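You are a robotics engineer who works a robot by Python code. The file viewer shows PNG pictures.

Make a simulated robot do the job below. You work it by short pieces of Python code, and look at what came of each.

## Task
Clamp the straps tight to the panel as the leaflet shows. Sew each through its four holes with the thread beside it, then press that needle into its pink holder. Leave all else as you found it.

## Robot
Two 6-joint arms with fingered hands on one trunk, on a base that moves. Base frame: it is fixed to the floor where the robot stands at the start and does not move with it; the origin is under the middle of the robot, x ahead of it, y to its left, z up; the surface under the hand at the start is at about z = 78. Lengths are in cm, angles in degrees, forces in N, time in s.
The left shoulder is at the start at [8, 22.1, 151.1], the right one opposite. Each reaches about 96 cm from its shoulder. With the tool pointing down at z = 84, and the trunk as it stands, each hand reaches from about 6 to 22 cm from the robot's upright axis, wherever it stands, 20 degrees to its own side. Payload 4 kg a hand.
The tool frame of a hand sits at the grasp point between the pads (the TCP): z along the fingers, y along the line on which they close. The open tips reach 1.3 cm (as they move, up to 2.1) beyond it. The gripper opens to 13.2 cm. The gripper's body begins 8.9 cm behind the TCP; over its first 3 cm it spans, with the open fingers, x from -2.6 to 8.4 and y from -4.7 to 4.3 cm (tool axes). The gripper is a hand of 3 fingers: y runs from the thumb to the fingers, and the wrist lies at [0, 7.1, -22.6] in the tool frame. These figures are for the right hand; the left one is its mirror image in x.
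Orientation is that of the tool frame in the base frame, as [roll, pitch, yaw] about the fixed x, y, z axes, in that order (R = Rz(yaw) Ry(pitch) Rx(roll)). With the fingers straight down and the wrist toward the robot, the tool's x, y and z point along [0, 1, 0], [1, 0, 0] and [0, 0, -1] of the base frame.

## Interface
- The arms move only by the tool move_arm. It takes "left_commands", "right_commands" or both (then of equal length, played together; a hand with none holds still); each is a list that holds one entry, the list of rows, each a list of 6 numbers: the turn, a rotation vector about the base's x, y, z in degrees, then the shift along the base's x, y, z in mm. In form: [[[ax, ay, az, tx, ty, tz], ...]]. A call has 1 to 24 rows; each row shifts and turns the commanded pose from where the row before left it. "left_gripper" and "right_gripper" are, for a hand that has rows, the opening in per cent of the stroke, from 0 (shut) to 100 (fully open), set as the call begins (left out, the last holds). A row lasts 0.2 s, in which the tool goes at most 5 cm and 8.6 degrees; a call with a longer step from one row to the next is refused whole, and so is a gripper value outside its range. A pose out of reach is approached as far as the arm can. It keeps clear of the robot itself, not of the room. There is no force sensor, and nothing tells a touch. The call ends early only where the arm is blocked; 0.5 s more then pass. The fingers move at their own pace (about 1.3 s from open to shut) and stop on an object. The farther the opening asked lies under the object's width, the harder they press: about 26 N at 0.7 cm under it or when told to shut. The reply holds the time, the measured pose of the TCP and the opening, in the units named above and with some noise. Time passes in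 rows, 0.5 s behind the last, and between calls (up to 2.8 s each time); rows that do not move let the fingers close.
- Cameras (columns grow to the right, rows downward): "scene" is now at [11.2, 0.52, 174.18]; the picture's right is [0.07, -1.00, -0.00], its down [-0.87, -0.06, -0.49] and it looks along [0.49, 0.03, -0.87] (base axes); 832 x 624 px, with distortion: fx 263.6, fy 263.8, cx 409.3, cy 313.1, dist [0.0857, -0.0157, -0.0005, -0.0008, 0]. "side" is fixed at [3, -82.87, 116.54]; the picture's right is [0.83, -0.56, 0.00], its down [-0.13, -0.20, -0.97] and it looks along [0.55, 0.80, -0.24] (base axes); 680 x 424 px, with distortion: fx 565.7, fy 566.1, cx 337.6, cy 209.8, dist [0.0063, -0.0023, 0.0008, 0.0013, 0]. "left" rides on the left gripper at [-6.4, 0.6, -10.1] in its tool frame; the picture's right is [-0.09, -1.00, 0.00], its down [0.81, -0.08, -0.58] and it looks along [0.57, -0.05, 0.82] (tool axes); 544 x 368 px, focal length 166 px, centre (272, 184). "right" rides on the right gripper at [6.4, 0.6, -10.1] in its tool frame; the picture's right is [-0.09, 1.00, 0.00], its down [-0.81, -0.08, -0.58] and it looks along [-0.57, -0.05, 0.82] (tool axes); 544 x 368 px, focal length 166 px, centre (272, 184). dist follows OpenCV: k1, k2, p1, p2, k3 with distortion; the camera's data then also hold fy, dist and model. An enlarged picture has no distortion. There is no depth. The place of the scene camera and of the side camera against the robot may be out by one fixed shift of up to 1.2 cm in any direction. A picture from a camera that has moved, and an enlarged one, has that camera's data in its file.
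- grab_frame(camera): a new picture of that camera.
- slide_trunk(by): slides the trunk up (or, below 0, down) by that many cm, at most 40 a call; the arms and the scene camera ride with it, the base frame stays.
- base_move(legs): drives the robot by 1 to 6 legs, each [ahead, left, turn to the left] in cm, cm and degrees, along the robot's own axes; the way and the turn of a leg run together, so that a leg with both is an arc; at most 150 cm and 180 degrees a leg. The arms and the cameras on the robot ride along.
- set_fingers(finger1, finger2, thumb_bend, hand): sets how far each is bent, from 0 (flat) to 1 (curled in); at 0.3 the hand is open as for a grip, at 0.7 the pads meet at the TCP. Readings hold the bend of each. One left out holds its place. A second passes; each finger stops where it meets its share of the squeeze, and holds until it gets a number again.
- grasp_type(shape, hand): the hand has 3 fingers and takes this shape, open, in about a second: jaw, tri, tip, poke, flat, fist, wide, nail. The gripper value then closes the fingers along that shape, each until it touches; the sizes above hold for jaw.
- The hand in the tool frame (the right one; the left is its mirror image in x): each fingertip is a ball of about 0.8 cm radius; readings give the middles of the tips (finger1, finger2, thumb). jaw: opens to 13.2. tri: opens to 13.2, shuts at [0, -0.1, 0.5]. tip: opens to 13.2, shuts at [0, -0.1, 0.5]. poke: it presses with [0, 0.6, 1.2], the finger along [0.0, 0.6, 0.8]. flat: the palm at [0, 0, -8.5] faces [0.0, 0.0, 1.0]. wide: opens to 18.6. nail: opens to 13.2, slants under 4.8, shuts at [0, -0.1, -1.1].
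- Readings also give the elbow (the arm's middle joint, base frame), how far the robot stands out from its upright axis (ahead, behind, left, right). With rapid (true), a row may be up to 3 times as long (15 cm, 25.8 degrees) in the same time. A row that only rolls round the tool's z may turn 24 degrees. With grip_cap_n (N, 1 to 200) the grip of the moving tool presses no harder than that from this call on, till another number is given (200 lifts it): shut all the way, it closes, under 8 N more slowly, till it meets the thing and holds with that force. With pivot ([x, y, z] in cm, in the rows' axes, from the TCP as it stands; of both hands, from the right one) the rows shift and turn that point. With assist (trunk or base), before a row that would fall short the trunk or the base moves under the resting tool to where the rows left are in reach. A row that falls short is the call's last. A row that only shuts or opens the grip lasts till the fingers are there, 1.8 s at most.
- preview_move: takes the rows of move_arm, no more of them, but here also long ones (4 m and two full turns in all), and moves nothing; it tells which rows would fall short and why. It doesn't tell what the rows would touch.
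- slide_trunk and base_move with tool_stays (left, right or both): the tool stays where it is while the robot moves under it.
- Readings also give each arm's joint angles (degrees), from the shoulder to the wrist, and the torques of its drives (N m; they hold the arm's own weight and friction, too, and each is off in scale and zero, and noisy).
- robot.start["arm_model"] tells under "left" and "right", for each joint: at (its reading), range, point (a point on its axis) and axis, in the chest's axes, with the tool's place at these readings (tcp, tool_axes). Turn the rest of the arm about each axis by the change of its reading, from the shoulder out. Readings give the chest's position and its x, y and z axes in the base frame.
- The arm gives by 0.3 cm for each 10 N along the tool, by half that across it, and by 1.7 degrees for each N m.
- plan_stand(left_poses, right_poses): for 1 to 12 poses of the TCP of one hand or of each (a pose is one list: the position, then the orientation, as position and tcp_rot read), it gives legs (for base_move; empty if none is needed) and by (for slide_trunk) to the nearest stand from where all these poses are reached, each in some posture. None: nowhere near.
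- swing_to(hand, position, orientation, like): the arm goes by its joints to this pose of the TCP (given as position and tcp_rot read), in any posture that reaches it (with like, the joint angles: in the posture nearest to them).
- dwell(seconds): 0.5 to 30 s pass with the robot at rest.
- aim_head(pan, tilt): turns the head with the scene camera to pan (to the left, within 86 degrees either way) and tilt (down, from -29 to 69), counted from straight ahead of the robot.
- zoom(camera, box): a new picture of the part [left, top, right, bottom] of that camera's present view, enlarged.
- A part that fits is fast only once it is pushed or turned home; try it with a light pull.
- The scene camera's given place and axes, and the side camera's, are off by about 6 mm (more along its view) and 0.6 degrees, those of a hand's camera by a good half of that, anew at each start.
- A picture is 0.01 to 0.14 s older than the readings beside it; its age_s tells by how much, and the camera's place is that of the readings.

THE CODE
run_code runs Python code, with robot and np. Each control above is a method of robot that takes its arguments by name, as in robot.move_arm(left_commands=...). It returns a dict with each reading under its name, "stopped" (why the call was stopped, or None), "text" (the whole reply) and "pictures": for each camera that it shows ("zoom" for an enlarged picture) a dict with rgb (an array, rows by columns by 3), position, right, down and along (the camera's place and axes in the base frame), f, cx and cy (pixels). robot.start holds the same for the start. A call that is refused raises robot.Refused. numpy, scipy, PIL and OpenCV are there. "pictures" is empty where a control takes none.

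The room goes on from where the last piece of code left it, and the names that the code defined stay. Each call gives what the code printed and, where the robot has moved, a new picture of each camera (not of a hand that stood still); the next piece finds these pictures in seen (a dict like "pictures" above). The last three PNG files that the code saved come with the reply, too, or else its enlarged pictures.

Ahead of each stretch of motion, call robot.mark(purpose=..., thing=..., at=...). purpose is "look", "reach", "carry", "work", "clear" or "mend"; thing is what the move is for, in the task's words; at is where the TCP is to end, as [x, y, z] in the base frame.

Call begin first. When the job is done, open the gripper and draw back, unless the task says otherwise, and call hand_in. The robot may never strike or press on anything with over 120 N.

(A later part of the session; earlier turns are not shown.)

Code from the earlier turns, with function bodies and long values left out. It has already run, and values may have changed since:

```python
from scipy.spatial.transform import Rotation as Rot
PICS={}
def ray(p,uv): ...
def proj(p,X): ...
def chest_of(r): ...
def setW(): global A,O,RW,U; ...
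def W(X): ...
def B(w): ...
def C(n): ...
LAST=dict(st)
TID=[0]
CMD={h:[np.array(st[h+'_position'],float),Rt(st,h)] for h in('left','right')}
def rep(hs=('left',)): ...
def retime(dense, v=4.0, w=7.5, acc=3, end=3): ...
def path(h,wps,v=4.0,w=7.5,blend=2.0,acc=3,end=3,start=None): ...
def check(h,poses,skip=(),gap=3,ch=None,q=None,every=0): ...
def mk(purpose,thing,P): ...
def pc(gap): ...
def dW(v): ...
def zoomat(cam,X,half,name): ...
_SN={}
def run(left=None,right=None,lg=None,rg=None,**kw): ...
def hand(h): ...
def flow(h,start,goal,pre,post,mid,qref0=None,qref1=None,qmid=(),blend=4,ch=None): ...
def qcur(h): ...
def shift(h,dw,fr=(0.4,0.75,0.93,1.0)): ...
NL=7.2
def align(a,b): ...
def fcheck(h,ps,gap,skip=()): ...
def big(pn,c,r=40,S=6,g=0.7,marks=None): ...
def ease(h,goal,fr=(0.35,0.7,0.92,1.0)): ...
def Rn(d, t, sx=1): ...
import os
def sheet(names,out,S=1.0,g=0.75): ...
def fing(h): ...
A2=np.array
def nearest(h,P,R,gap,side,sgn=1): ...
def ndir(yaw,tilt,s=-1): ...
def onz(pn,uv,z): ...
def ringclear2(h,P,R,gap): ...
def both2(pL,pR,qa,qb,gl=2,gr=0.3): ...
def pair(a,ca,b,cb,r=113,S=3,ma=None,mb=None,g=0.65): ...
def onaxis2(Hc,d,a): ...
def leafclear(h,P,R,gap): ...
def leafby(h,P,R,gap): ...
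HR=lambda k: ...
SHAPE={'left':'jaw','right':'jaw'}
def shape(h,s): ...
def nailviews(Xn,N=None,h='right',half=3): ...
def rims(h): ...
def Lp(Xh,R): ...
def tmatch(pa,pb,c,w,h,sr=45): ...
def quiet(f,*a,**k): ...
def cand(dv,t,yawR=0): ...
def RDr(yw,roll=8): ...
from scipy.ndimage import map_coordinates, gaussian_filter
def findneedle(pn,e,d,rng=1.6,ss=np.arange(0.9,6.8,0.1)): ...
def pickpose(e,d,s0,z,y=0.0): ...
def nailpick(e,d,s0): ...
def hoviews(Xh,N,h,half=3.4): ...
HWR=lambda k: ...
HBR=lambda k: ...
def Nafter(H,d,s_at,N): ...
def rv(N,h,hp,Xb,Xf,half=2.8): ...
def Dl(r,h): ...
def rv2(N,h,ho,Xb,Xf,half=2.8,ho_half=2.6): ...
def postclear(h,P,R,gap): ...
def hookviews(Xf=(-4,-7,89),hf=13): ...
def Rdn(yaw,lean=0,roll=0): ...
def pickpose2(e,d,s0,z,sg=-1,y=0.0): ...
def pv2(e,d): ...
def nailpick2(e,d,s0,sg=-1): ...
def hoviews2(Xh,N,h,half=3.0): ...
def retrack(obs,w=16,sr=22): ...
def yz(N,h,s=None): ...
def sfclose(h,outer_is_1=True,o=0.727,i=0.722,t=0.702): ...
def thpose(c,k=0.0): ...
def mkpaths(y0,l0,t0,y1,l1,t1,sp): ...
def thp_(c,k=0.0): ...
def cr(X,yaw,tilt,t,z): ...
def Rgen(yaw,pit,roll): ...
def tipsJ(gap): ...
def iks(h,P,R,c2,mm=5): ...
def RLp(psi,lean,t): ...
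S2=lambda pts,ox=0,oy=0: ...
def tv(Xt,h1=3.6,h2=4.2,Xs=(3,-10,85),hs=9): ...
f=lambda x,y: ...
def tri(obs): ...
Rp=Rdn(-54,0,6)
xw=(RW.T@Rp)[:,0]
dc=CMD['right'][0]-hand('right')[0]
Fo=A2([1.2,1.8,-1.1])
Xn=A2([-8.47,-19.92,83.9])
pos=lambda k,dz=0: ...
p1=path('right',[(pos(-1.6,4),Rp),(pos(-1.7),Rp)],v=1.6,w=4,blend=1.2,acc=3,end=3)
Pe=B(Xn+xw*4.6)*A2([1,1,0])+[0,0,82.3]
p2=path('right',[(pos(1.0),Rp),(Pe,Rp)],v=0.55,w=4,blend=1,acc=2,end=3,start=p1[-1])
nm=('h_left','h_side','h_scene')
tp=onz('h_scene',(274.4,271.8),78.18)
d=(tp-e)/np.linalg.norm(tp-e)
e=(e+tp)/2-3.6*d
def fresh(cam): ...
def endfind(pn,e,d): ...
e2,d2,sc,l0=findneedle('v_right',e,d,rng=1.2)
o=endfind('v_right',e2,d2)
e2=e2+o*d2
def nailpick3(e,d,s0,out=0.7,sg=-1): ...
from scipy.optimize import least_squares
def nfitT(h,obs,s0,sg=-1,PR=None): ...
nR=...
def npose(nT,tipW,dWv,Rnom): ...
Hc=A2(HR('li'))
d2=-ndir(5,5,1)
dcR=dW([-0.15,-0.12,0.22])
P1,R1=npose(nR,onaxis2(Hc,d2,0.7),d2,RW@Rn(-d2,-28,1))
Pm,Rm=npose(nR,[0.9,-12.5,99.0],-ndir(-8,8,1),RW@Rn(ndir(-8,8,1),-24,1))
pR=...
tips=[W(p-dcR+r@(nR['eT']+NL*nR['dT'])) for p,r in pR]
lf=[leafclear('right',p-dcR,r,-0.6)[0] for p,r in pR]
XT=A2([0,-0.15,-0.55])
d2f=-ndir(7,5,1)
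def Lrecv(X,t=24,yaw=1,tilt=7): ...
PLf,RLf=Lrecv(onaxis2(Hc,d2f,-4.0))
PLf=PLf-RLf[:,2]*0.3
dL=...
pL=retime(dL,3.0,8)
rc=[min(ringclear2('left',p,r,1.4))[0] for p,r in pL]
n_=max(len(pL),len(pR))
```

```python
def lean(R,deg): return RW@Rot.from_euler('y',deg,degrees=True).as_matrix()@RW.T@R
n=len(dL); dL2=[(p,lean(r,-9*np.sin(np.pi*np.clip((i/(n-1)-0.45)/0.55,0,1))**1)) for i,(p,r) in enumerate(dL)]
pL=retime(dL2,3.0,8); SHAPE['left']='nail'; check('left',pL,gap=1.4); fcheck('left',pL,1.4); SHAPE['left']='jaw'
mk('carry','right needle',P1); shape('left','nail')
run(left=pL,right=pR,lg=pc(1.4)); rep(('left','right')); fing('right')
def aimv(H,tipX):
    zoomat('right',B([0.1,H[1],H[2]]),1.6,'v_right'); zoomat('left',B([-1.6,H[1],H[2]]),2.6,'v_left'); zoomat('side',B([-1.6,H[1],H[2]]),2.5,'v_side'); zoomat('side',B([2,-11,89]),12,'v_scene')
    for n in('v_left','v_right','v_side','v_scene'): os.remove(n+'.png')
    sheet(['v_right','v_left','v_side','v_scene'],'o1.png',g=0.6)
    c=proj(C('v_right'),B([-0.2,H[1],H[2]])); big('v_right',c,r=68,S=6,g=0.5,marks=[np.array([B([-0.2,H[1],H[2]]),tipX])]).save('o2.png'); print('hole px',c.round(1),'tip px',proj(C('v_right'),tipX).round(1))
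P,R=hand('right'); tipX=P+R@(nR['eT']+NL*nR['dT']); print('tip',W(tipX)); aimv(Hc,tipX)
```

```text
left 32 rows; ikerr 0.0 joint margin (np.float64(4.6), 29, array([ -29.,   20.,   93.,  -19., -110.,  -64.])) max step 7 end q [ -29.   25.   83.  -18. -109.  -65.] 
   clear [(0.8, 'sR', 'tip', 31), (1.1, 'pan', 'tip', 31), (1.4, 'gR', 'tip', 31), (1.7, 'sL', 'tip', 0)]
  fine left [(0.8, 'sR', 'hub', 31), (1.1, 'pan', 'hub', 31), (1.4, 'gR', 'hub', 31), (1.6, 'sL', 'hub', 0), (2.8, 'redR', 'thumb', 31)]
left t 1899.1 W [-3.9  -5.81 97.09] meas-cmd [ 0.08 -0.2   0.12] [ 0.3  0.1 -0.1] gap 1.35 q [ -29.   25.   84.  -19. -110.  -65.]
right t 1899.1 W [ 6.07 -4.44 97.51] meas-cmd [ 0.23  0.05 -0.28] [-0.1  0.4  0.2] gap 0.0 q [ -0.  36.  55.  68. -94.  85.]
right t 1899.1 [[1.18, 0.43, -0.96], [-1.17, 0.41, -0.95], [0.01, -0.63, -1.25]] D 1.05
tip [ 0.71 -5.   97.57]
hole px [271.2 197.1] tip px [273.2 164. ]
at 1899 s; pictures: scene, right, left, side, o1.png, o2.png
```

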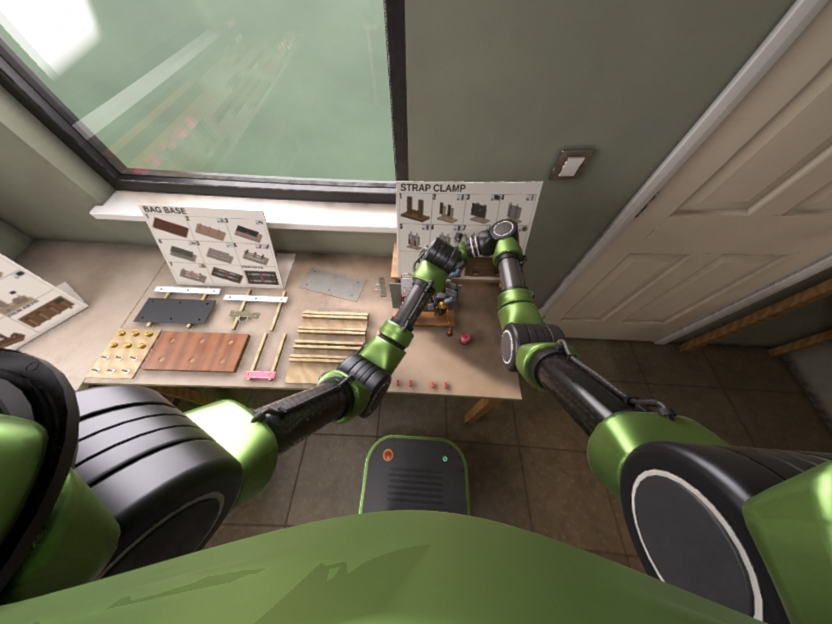

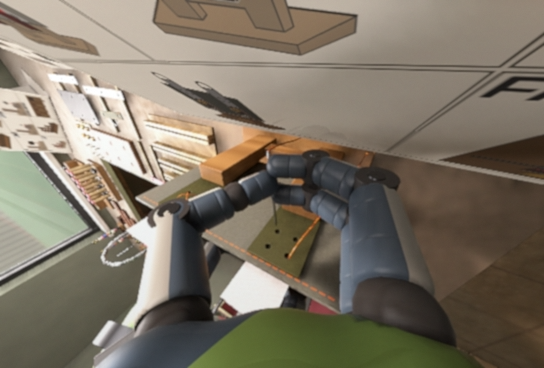

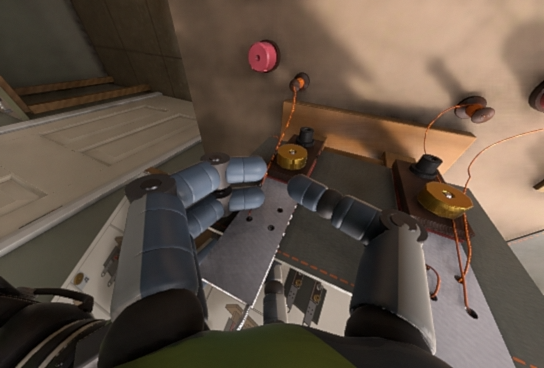

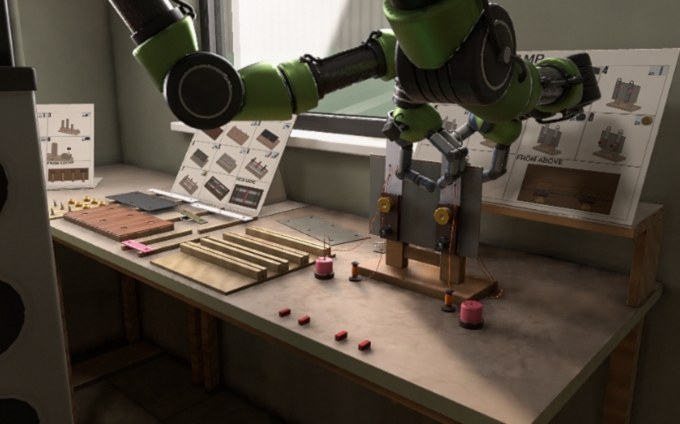

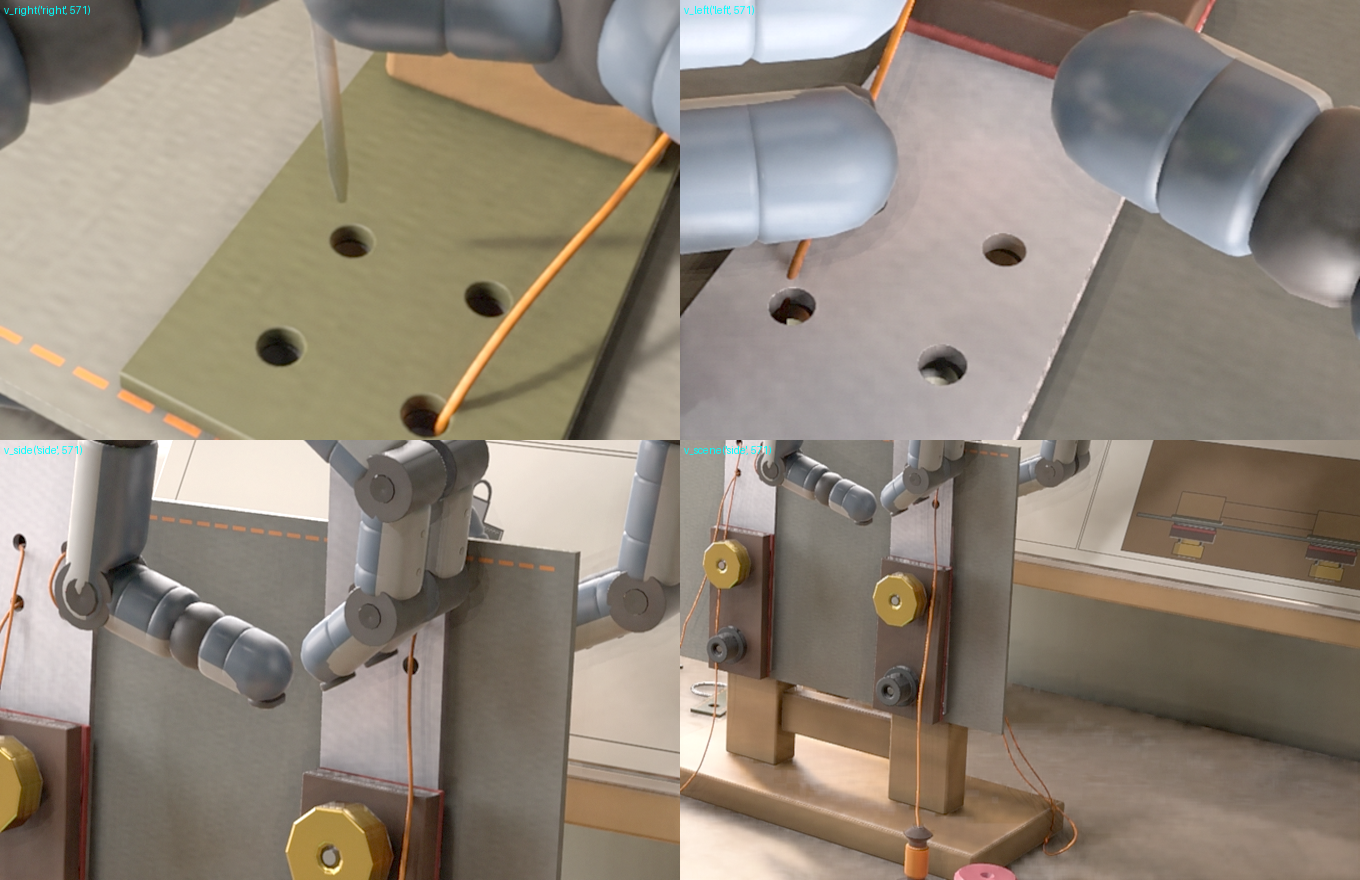

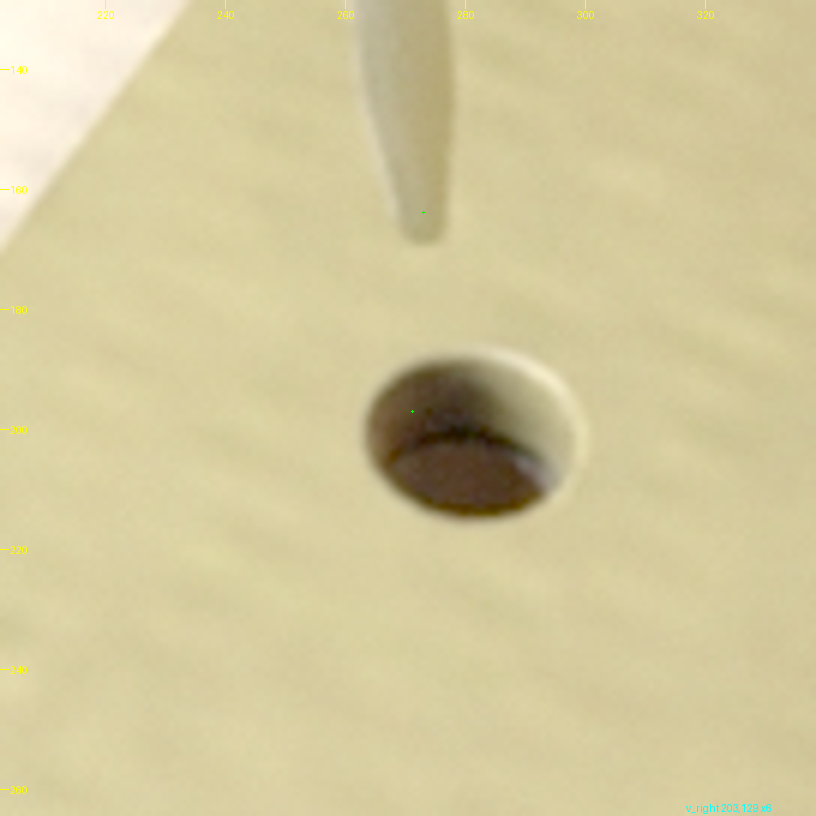

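```python
def ona(pn,uv,a):
    o,dd=ray(C(pn),uv); o=W(o); dd=RW.T@dd; return o+dd*(a-o[0])/dd[0]
def tipfrom(pn,uv,h,nT):
    P,R=hand(h); o,dd=ray(C(pn),uv); oT=R.T@(o-P); dT=R.T@dd; tz=(nT['eT']+NL*nT['dT'])[2]; t=oT+dT*(tz-oT[2])/dT[2]; return t,W(P+R@t)
Hs=ona('v_right',(281.5,200.5),-0.2); tT,tW=tipfrom('v_right',(273,167),'right',nR); print(Hs,tT,tW)
tgt=onaxis2(Hs,d2,-0.33); mv=tgt-tW; print(mv)
P,R=CMD['right']; lat=mv-d2*(mv@d2)
pR=[(P+dW(lat*a_+d2*(mv@d2)*b_),R) for a_,b_ in((0.8,0.25),(1,0.55),(1,0.8),(1,1))]
mk('work','right needle',pR[-1][0]); run(right=pR); rep(('right',)); fing('right')
P,R=hand('right'); tipX=P+R@tT; print('tip',W(tipX),'target',tgt); aimv(Hc,tipX)
```

```text
[-0.2  -5.12 97.42] [-5.36 -0.25 -0.34] [ 0.64 -5.   97.57]
[-0.97 -0.13 -0.16]
right t 1900.4 W [ 5.15 -4.56 97.38] meas-cmd [ 0.29  0.07 -0.25] [0.  0.4 0.2] gap 0.0 q [ -0.  34.  58.  68. -94.  86.]
right t 1900.4 [[1.18, 0.43, -0.96], [-1.17, 0.41, -0.95], [0.01, -0.63, -1.25]] D 1.05
tip [-0.28 -5.07 97.38] target [-0.33 -5.13 97.41]
hole px [271.  197.7] tip px [279.9 201.8]
at 1900 s; pictures: scene, right, side, o1.png, o2.png
```

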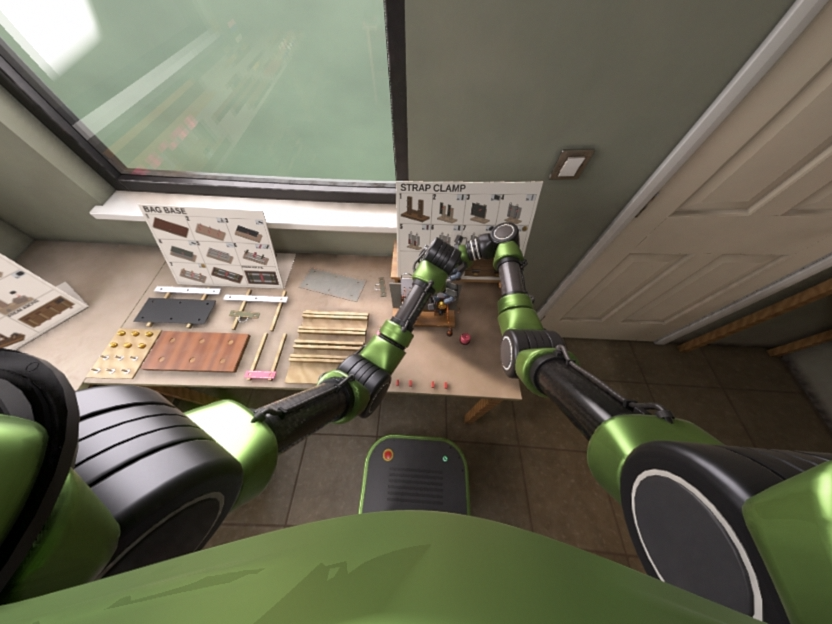

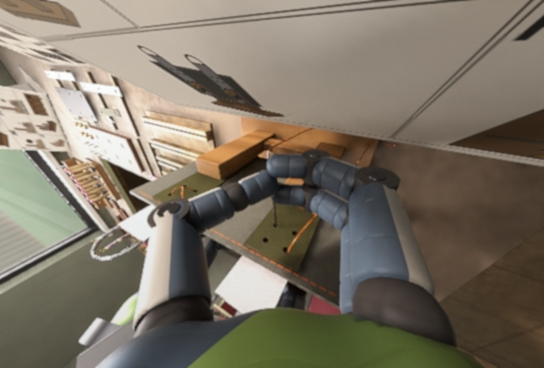

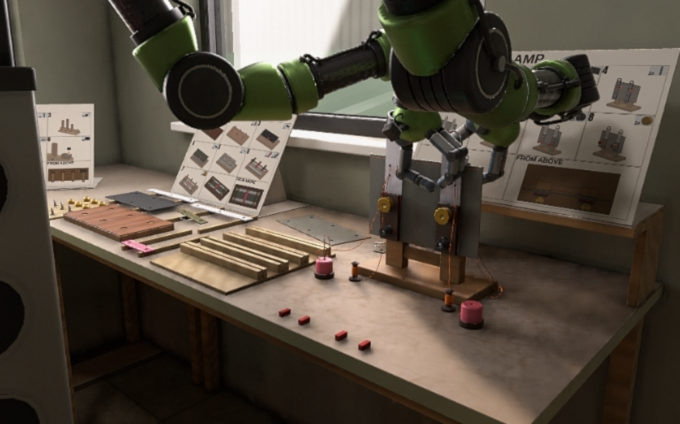

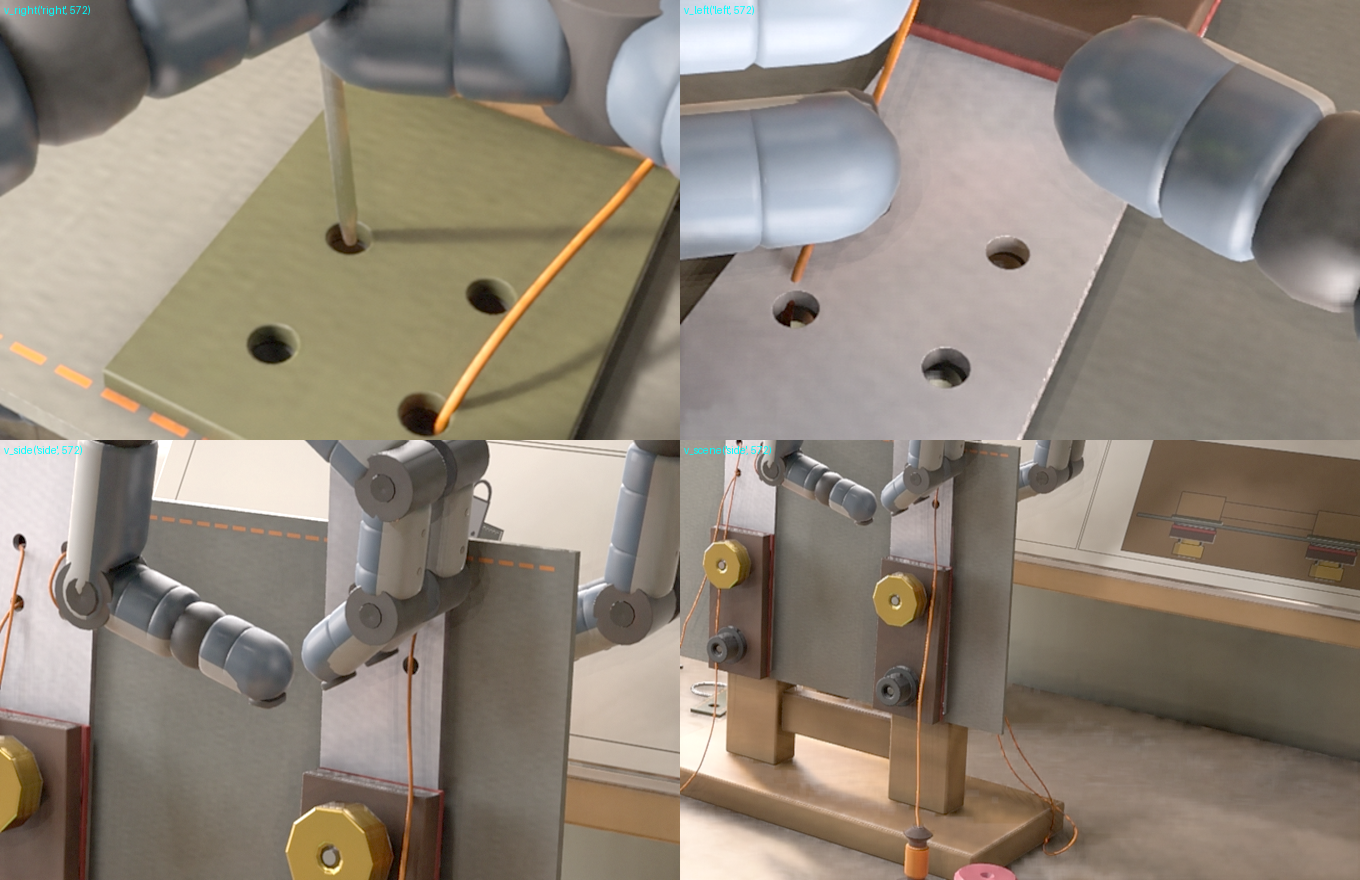

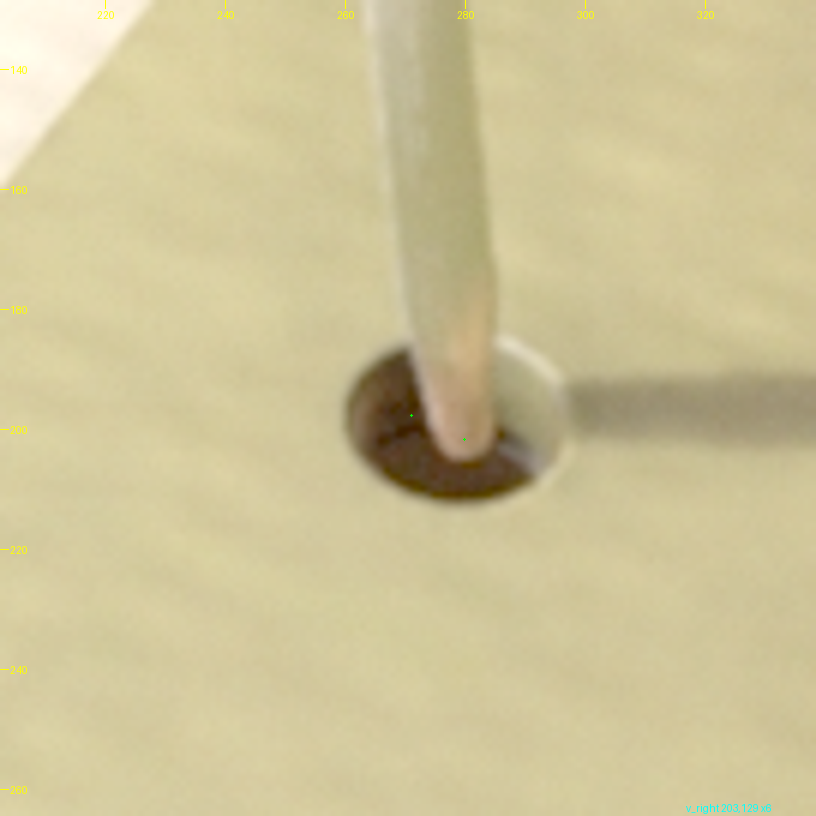

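```python
nR={'eT':tT-NL*nR['dT'],'dT':nR['dT']}
Ph,Rh_=hand('right'); dcR=CMD['right'][0]-Ph; dRR=CMD['right'][1]@Rh_.T
Hm=A2([-0.58,-5.1,97.39]); d3=-ndir(8,3.5,1)
def inpose(nT,Hm,d,L,t,sx=1): return npose(nT,Hm+d*L,d,RW@Rn(-d*sx if d[0]<0 else d,t,sx))
for L in np.arange(2.2,3.3,0.03):
    P2,R2=inpose(nR,Hm,d3,L,-28)
    if nearest('right',P2,R2,-0.55,1,-1)[0]<0.08: break
print('L',L,nearest('right',P2,R2,-0.55,1,-1),ringclear2('right',P2,R2,-0.55)[1],W(P2))
wp=[inpose(nR,Hm,-ndir(5+3*f,5-1.5*f,1),-0.3+(L+0.3)*f,-28) for f in (0.12,0.28,0.46,0.64,0.8,0.92,1.0)]
pR=[(p+dcR,dRR@r) for p,r in wp]
Pl,Rl=hand('left'); dcL=CMD['left'][0]-Pl; dRL=CMD['left'][1]@Rl.T
Hf=ona('v_left',((1007-680)*0.8,252*368/440),-0.95); print('front mouth by L cam',Hf,'model',HWR('li'))
for aL in np.arange(-3.8,-2.9,0.03):
    PLf,RLf=Lrecv(onaxis2(Hf,d3,aL),24,2,7)
    if min(nearest('left',PLf,RLf,g,-1,-1)[0] for g in(1.0,-0.55))<0.06: break
print('aL',aL,nearest('left',PLf,RLf,1.0,-1,-1),'tip a',(Hm+d3*L)[0])
pL=[tuple(CMD['left'])]*3+ease('left',(PLf+dcL,dRL@RLf))
mk('work','right needle',pR[-1][0]); run(left=pL,right=pR,lg=pc(0.9)); rep(('left','right')); fing('right'); fing('left')
def hov(Hm,half=2.2):
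    Xf=B([-2.6,Hm[1],Hm[2]+0.3]); zoomat('left',Xf,half,'v_left'); zoomat('side',Xf,2.0,'v_side'); zoomat('right',B([1.5,Hm[1],Hm[2]+0.3]),3,'v_right'); zoomat('scene',Xf,3,'v_scene')
    for n in('v_left','v_right','v_side','v_scene'): os.remove(n+'.png')
    sheet(['v_left','v_side','v_right','v_scene'],'o1.png',g=0.6)
hov(Hm)
```

```text
L 3.009999999999995 (0.06, 'hub') (0.26, 'palm') [ 1.77 -4.77 97.08]
front mouth by L cam [-0.95 -5.04 97.44] model [-0.95 -4.95 97.44]
aL -3.2300000000000035 (0.1, 'hub') tip a -3.555147267722701
left t 1902.2 W [-3.2  -5.78 96.91] meas-cmd [ 0.08 -0.27  0.13] [-0.1  0.1  0.1] gap 0.9 q [ -28.   25.   82.  -18. -109.  -64.]
right t 1902.2 W [ 1.69 -4.73 97.17] meas-cmd [ 0.13  0.08 -0.17] [0.1 0.5 0.1] gap 0.0 q [ -0.  30.  65.  68. -98.  88.]
right t 1902.2 [[1.18, 0.43, -0.96], [-1.17, 0.41, -0.95], [0.01, -0.63, -1.25]] D 1.05
left t 1902.2 [[-1.27, 1.24, -1.12], [1.22, 1.2, -1.15], [-0.03, -1.3, -1.26]] D 2.52
at 1902 s; pictures: scene, right, left, side, o1.png
```

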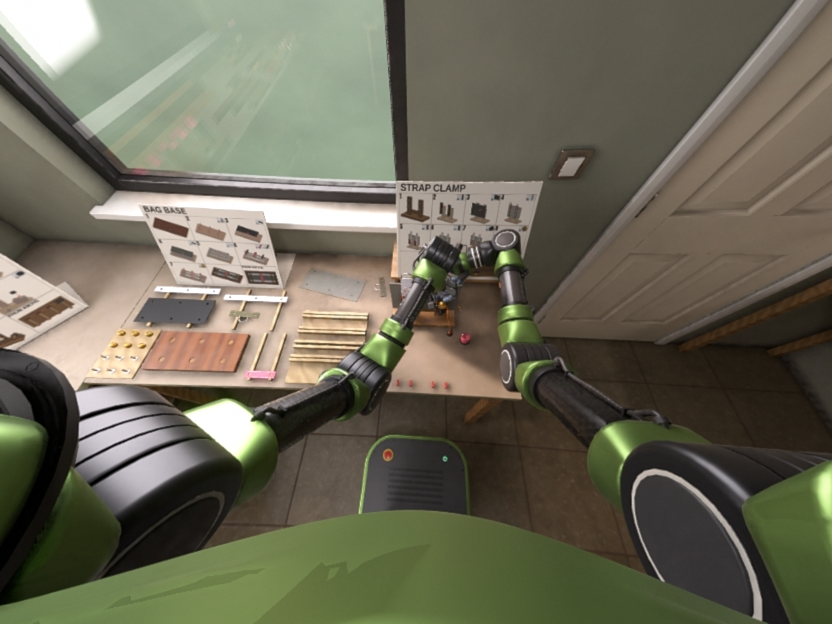

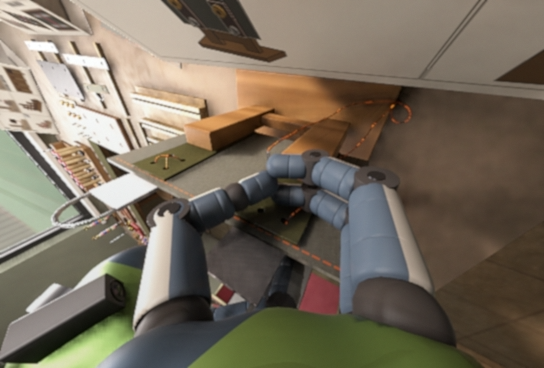

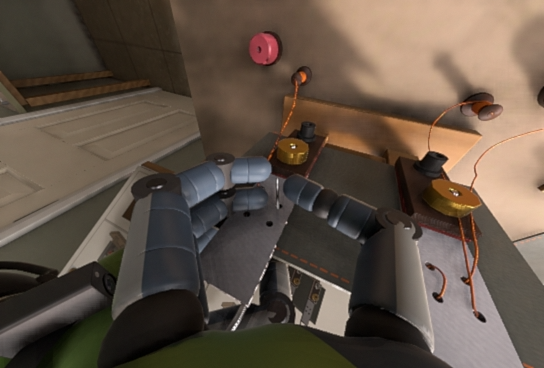

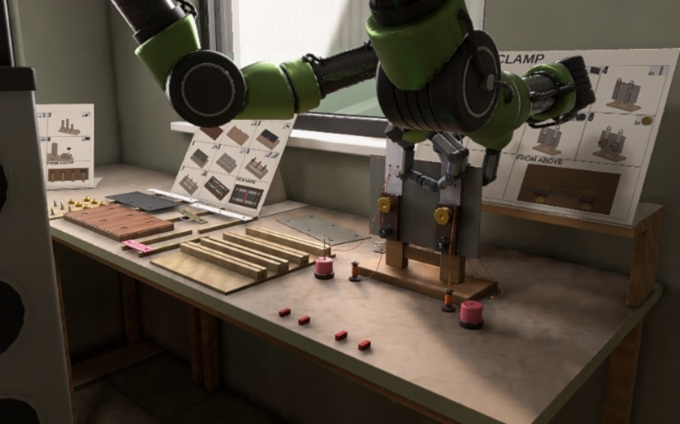

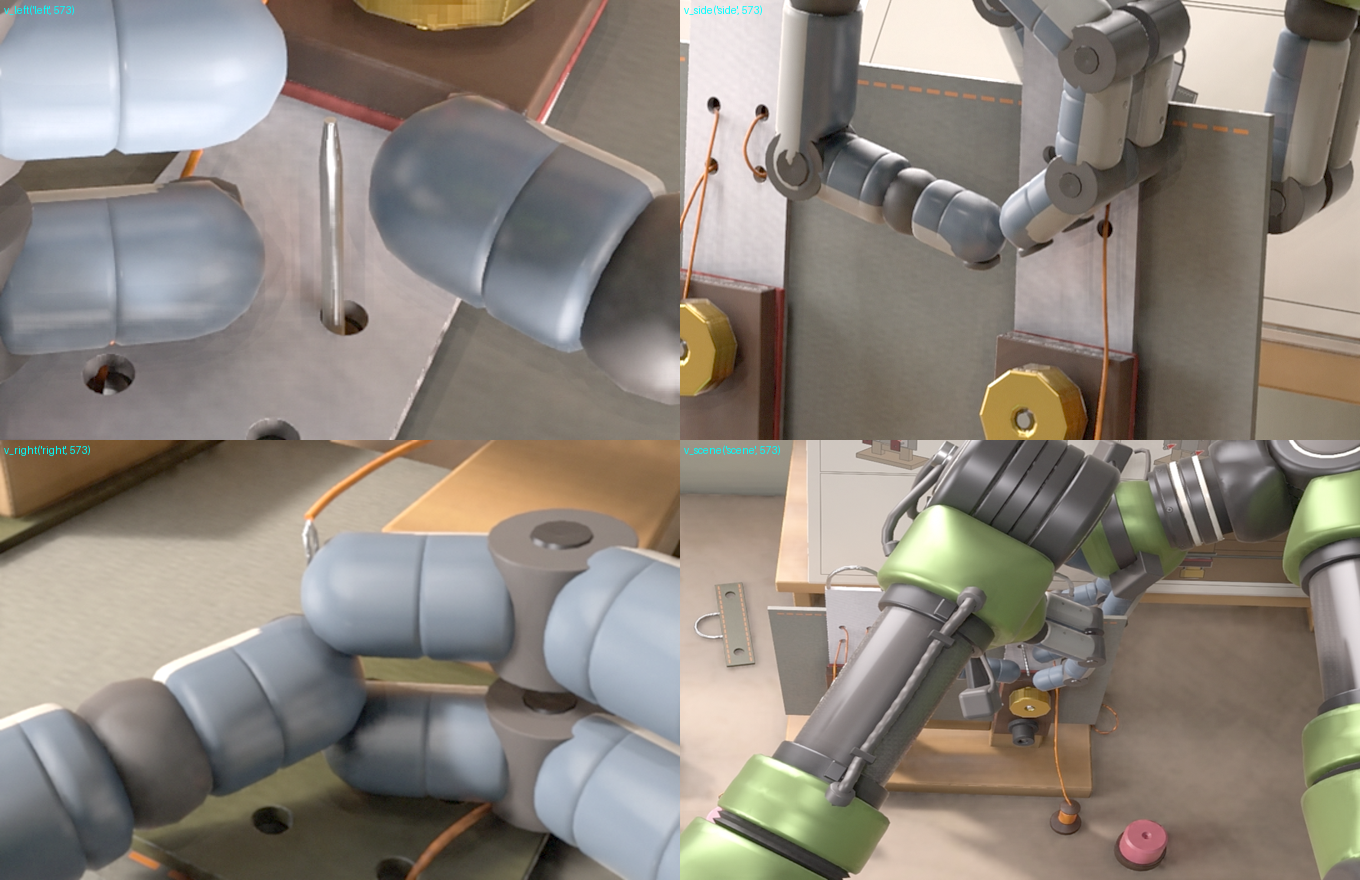

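```python
Pl,Rl=hand('left'); Ph,Rh_=hand('right'); tipR=W(Ph+Rh_@(nR['eT']+NL*nR['dT'])); print('tip by R',tipR)
tL=ona('v_left',(264.8,99.5),tipR[0]); mL=ona('v_left',(266.4,267),-0.95); hL=ona('v_left',(276,266),-0.95); print(tL,mL,hL)
tT_,mT_=Rl.T@(B(tL)-Pl),Rl.T@(B(mL)-Pl); print('in L',tT_,mT_)
c0=tT_+(mT_-tT_)*(0.4-tT_[0])/(mT_[0]-tT_[0]); err=A2([0,c0[1]+0.13,c0[2]+0.55]); print('err',err)
P,R=CMD['left']; mk('reach','right needle',P+R@err)
if np.linalg.norm(err)>0.12: run(left=[(P+R@err*f,R) for f in(0.6,1.0)])
run(left=[tuple(CMD['left'])],lg=0,grip_cap_n=5); fing('left'); fing('right'); rep(('left','right')); hov(Hm)
```

```text
tip by R [-3.68 -5.59 97.32]
[-3.68 -5.4  97.5 ] [-0.95 -5.04 97.57] [-0.95 -4.94 97.49]
in L [-0.43 -0.03 -0.76] [ 2.3  -0.37 -0.63]
err [ 0.   -0.   -0.17]
left t 1904.0 [[-1.18, 0.57, -1.08], [1.24, 0.48, -1.19], [-0.01, -0.63, -1.25]] D 1.15
right t 1904.0 [[1.18, 0.43, -0.96], [-1.17, 0.41, -0.95], [0.01, -0.63, -1.25]] D 1.05
left t 1904.0 W [-3.25 -5.64 96.99] meas-cmd [ 0.05 -0.19  0.05] [-0.1  0.2  0.1] gap 0.01 q [ -28.   25.   83.  -18. -109.  -64.]
right t 1904.0 W [ 1.72 -4.69 97.18] meas-cmd [ 0.16  0.12 -0.16] [0.1 0.5 0.1] gap 0.0 q [ -0.  30.  65.  68. -98.  88.]
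at 1904 s; pictures: scene, left, side, o1.png
```

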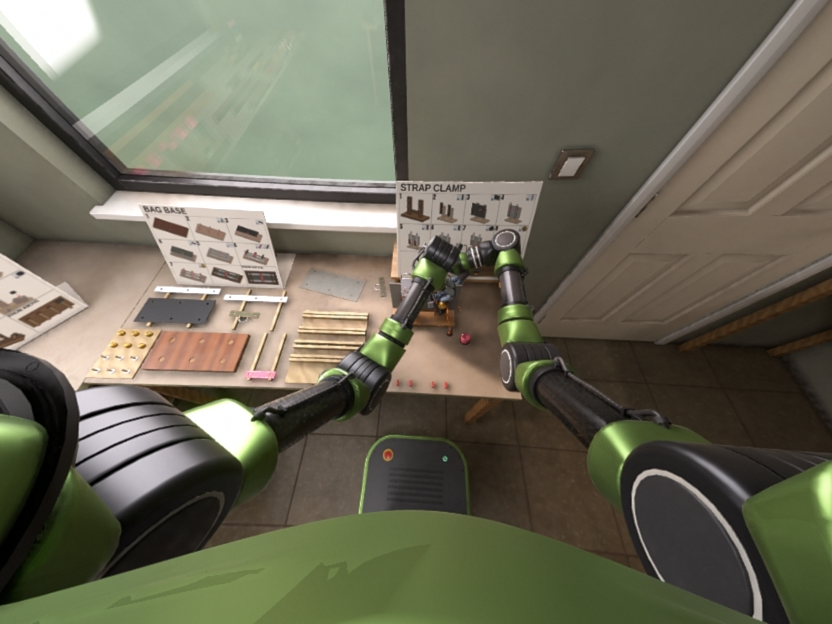

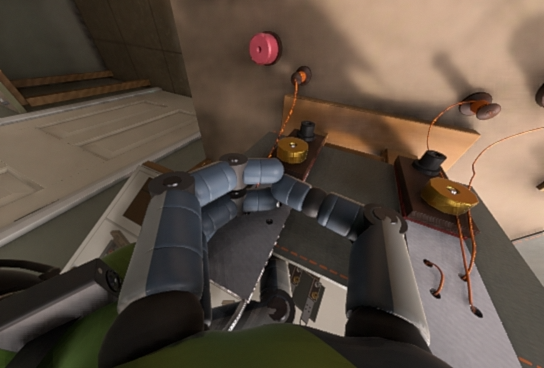

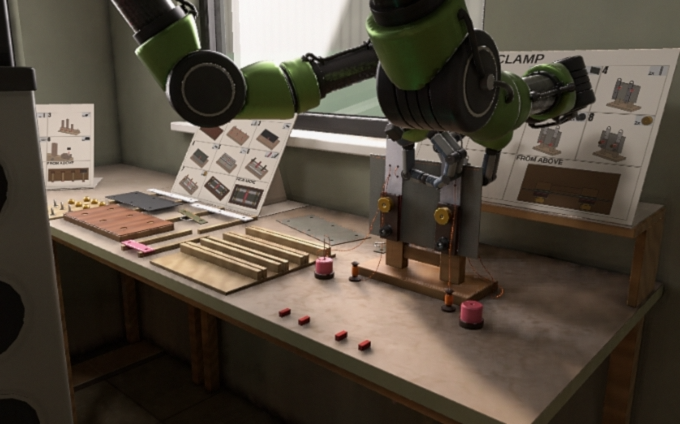

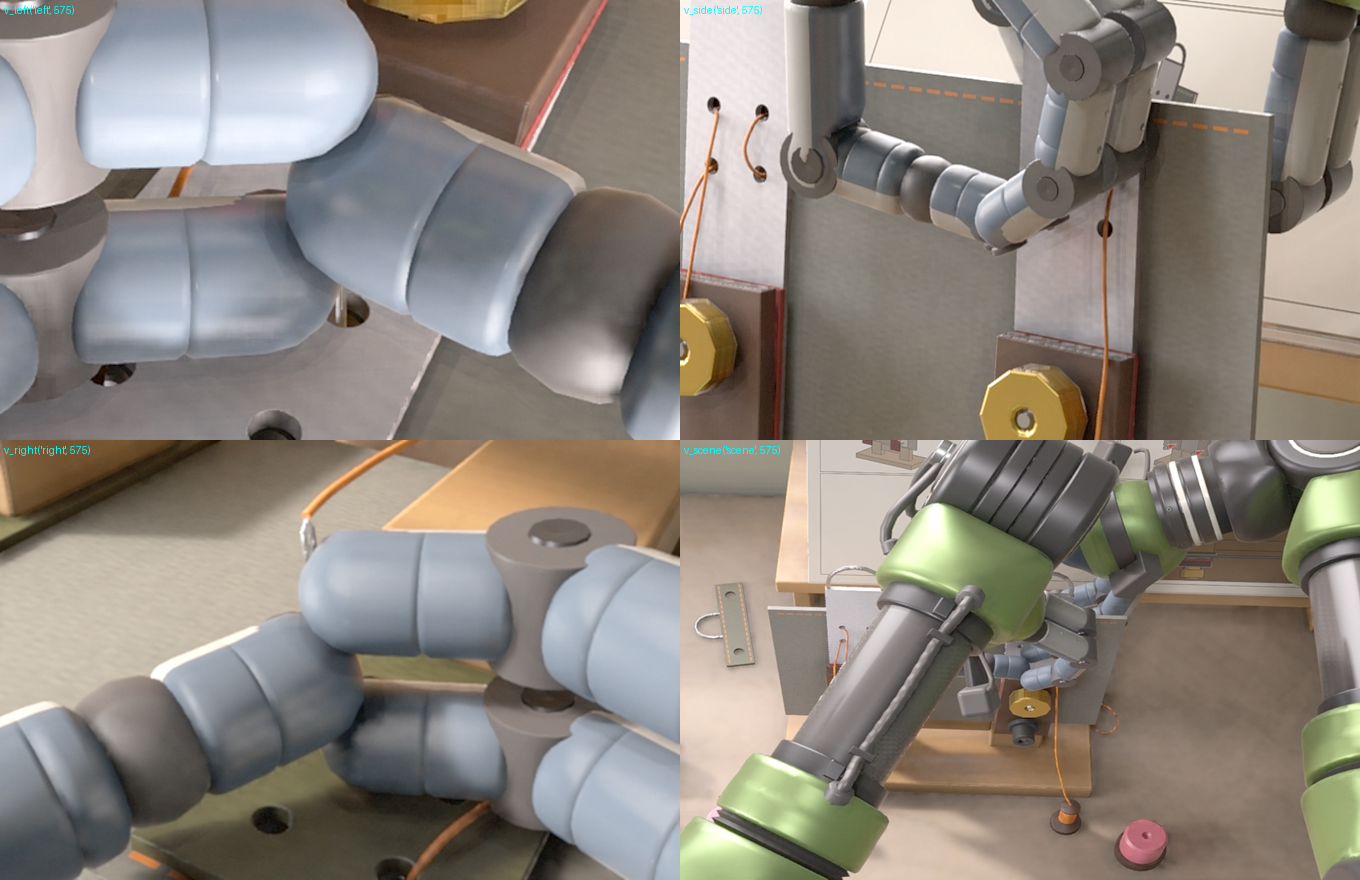

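```python
dn=A2([-2.73,-0.38,-0.14]); dn/=np.linalg.norm(dn)
P,R=CMD['left']; mk('work','right needle',P+dW(dn)*1.4)
run(left=[(P,R)]*3+[(P+dW(dn)*1.4*f,R) for f in(0.2,0.5,0.8,1.0)],right=[tuple(CMD['right'])],rg=pc(0.6)); fing('left'); fing('right'); rep(('left','right')); hov(Hm)
Ph,Rh_=hand('right'); print([proj(C('v_right'),Ph+Rh_@A2([x,-0.22,z])).round() for x,z in((0.5,-0.38),(0.5,-0.08),(-1.95,-0.38))]); big('v_right',(272,184),r=170,S=2,g=0.6).save('o2.png')
```

```text
left t 1906.5 [[-1.25, 0.45, -1.25], [1.24, 0.48, -1.19], [-0.05, -0.47, -1.3]] D 0.93
right t 1906.5 [[1.19, 1.03, -1.15], [-1.15, 1.09, -1.14], [0.01, -1.18, -1.18]] D 2.24
left t 1906.5 W [-4.54 -5.85 96.95] meas-cmd [ 0.15 -0.22  0.08] [-0.1  0.1 -0. ] gap 0.01 q [ -29.   24.   85.  -18. -110.  -64.]
right t 1906.5 W [ 1.72 -4.69 97.17] meas-cmd [ 0.16  0.12 -0.17] [0.1 0.5 0.1] gap 0.53 q [ -0.  30.  65.  68. -98.  88.]
[array([256., 144.]), array([256., 135.]), array([269., 259.])]
at 1907 s; pictures: scene, right, left, side, o1.png, o2.png
```

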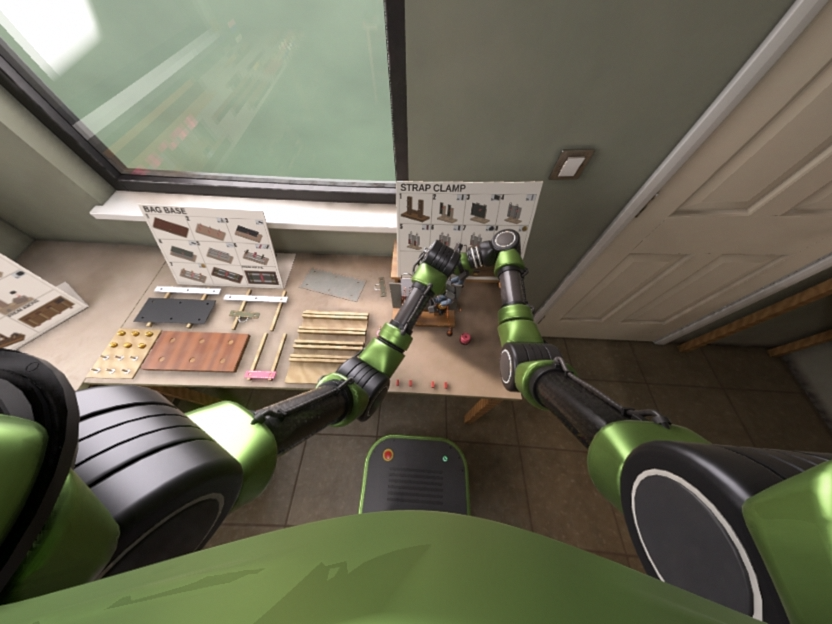

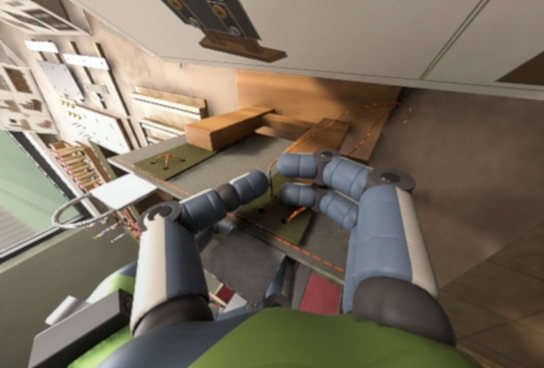

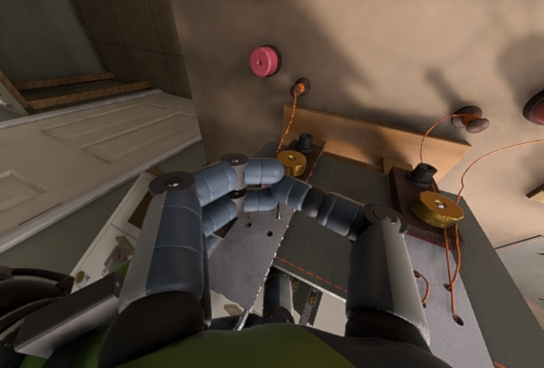

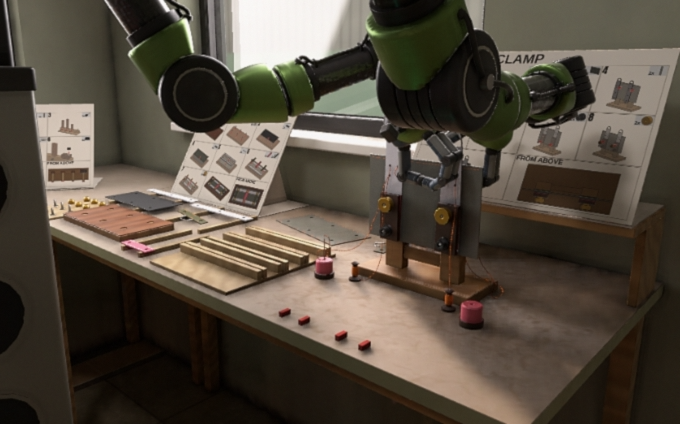

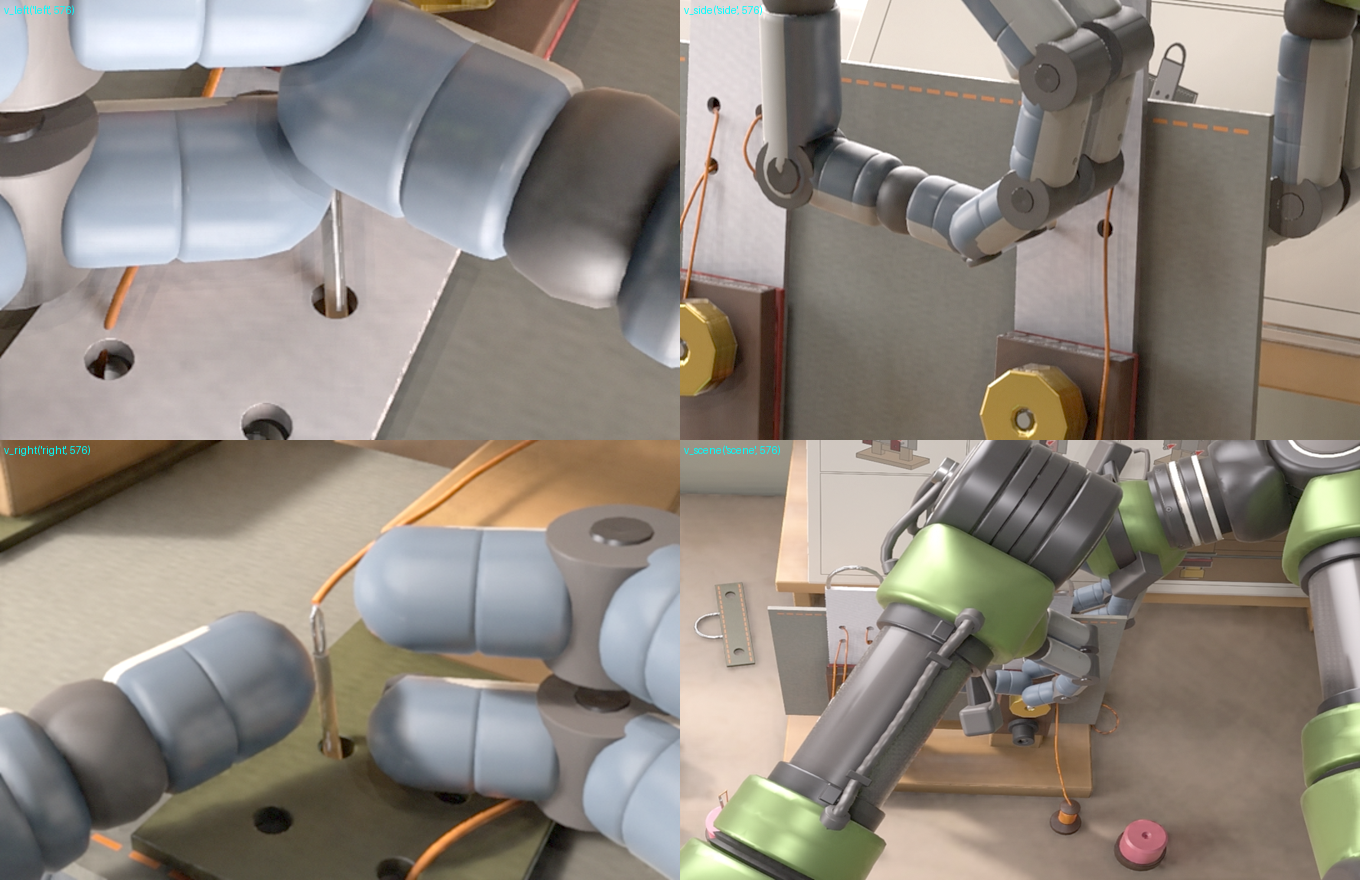

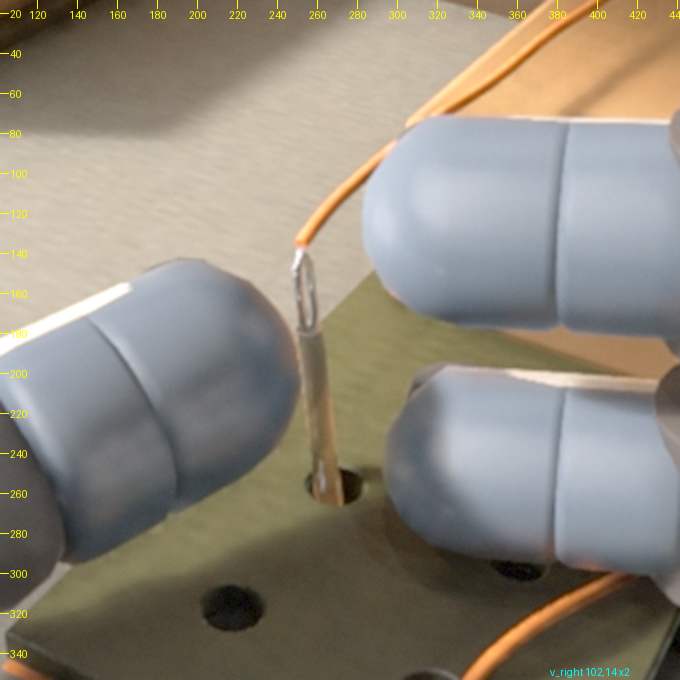

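```python
P,R=CMD['right']; Pn=P+R@[0,-0.1,0.25]; mk('work','right needle',Pn)
run(right=[(P+(Pn-P)*0.6,R),(Pn,R)]); run(right=[(Pn,R)],rg=0,grip_cap_n=5); fing('right')
P,R=CMD['left']; Pn=P-dW(dn)*1.42+R@[0,0,0.15]; mk('reach','right needle',Pn)
run(left=[(P,R)]*2+[(P+(Pn-P)*f,R) for f in(0.25,0.6,0.88,1.0)],lg=pc(0.7)); rep(('left',)); zoomat('left',B([-2.8,Hm[1],Hm[2]+0.3]),2.4,'a_left'); zoomat('right',B([1.5,Hm[1],Hm[2]+0.3]),3,'a_right')
Pl,Rl=hand('left'); print([proj(C('a_left'),Pl+Rl@A2([x,-0.13,z])).round() for x,z in((-1.65,-0.5),(-1.65,-0.2),(2.3,-0.5))])
os.remove('a_left.png'); os.remove('a_right.png'); pair('a_left',(272,184),'a_right',(272,184),r=170,S=2)
run(left=[(Pn,R)],lg=0,grip_cap_n=6); fing('left'); hov(Hm)
```

```text
right t 1908.5 [[1.2, 0.35, -1.02], [-1.2, 0.51, -0.89], [-0.01, -0.51, -1.24]] D 0.94
left t 1910.8 W [-3.06 -5.77 96.9 ] meas-cmd [ 0.19 -0.27  0.1 ] [-0.1  0.1  0.1] gap 0.67 q [ -28.   25.   82.  -18. -109.  -64.]
[array([278.,  30.]), array([277.,  20.]), array([244., 268.])]
left t 1912.0 [[-1.24, 0.74, -1.01], [1.29, 0.61, -1.22], [-0.03, -0.58, -1.46]] D 1.25
at 1912 s; pictures: scene, right, left, side, o2.png, o1.png
```

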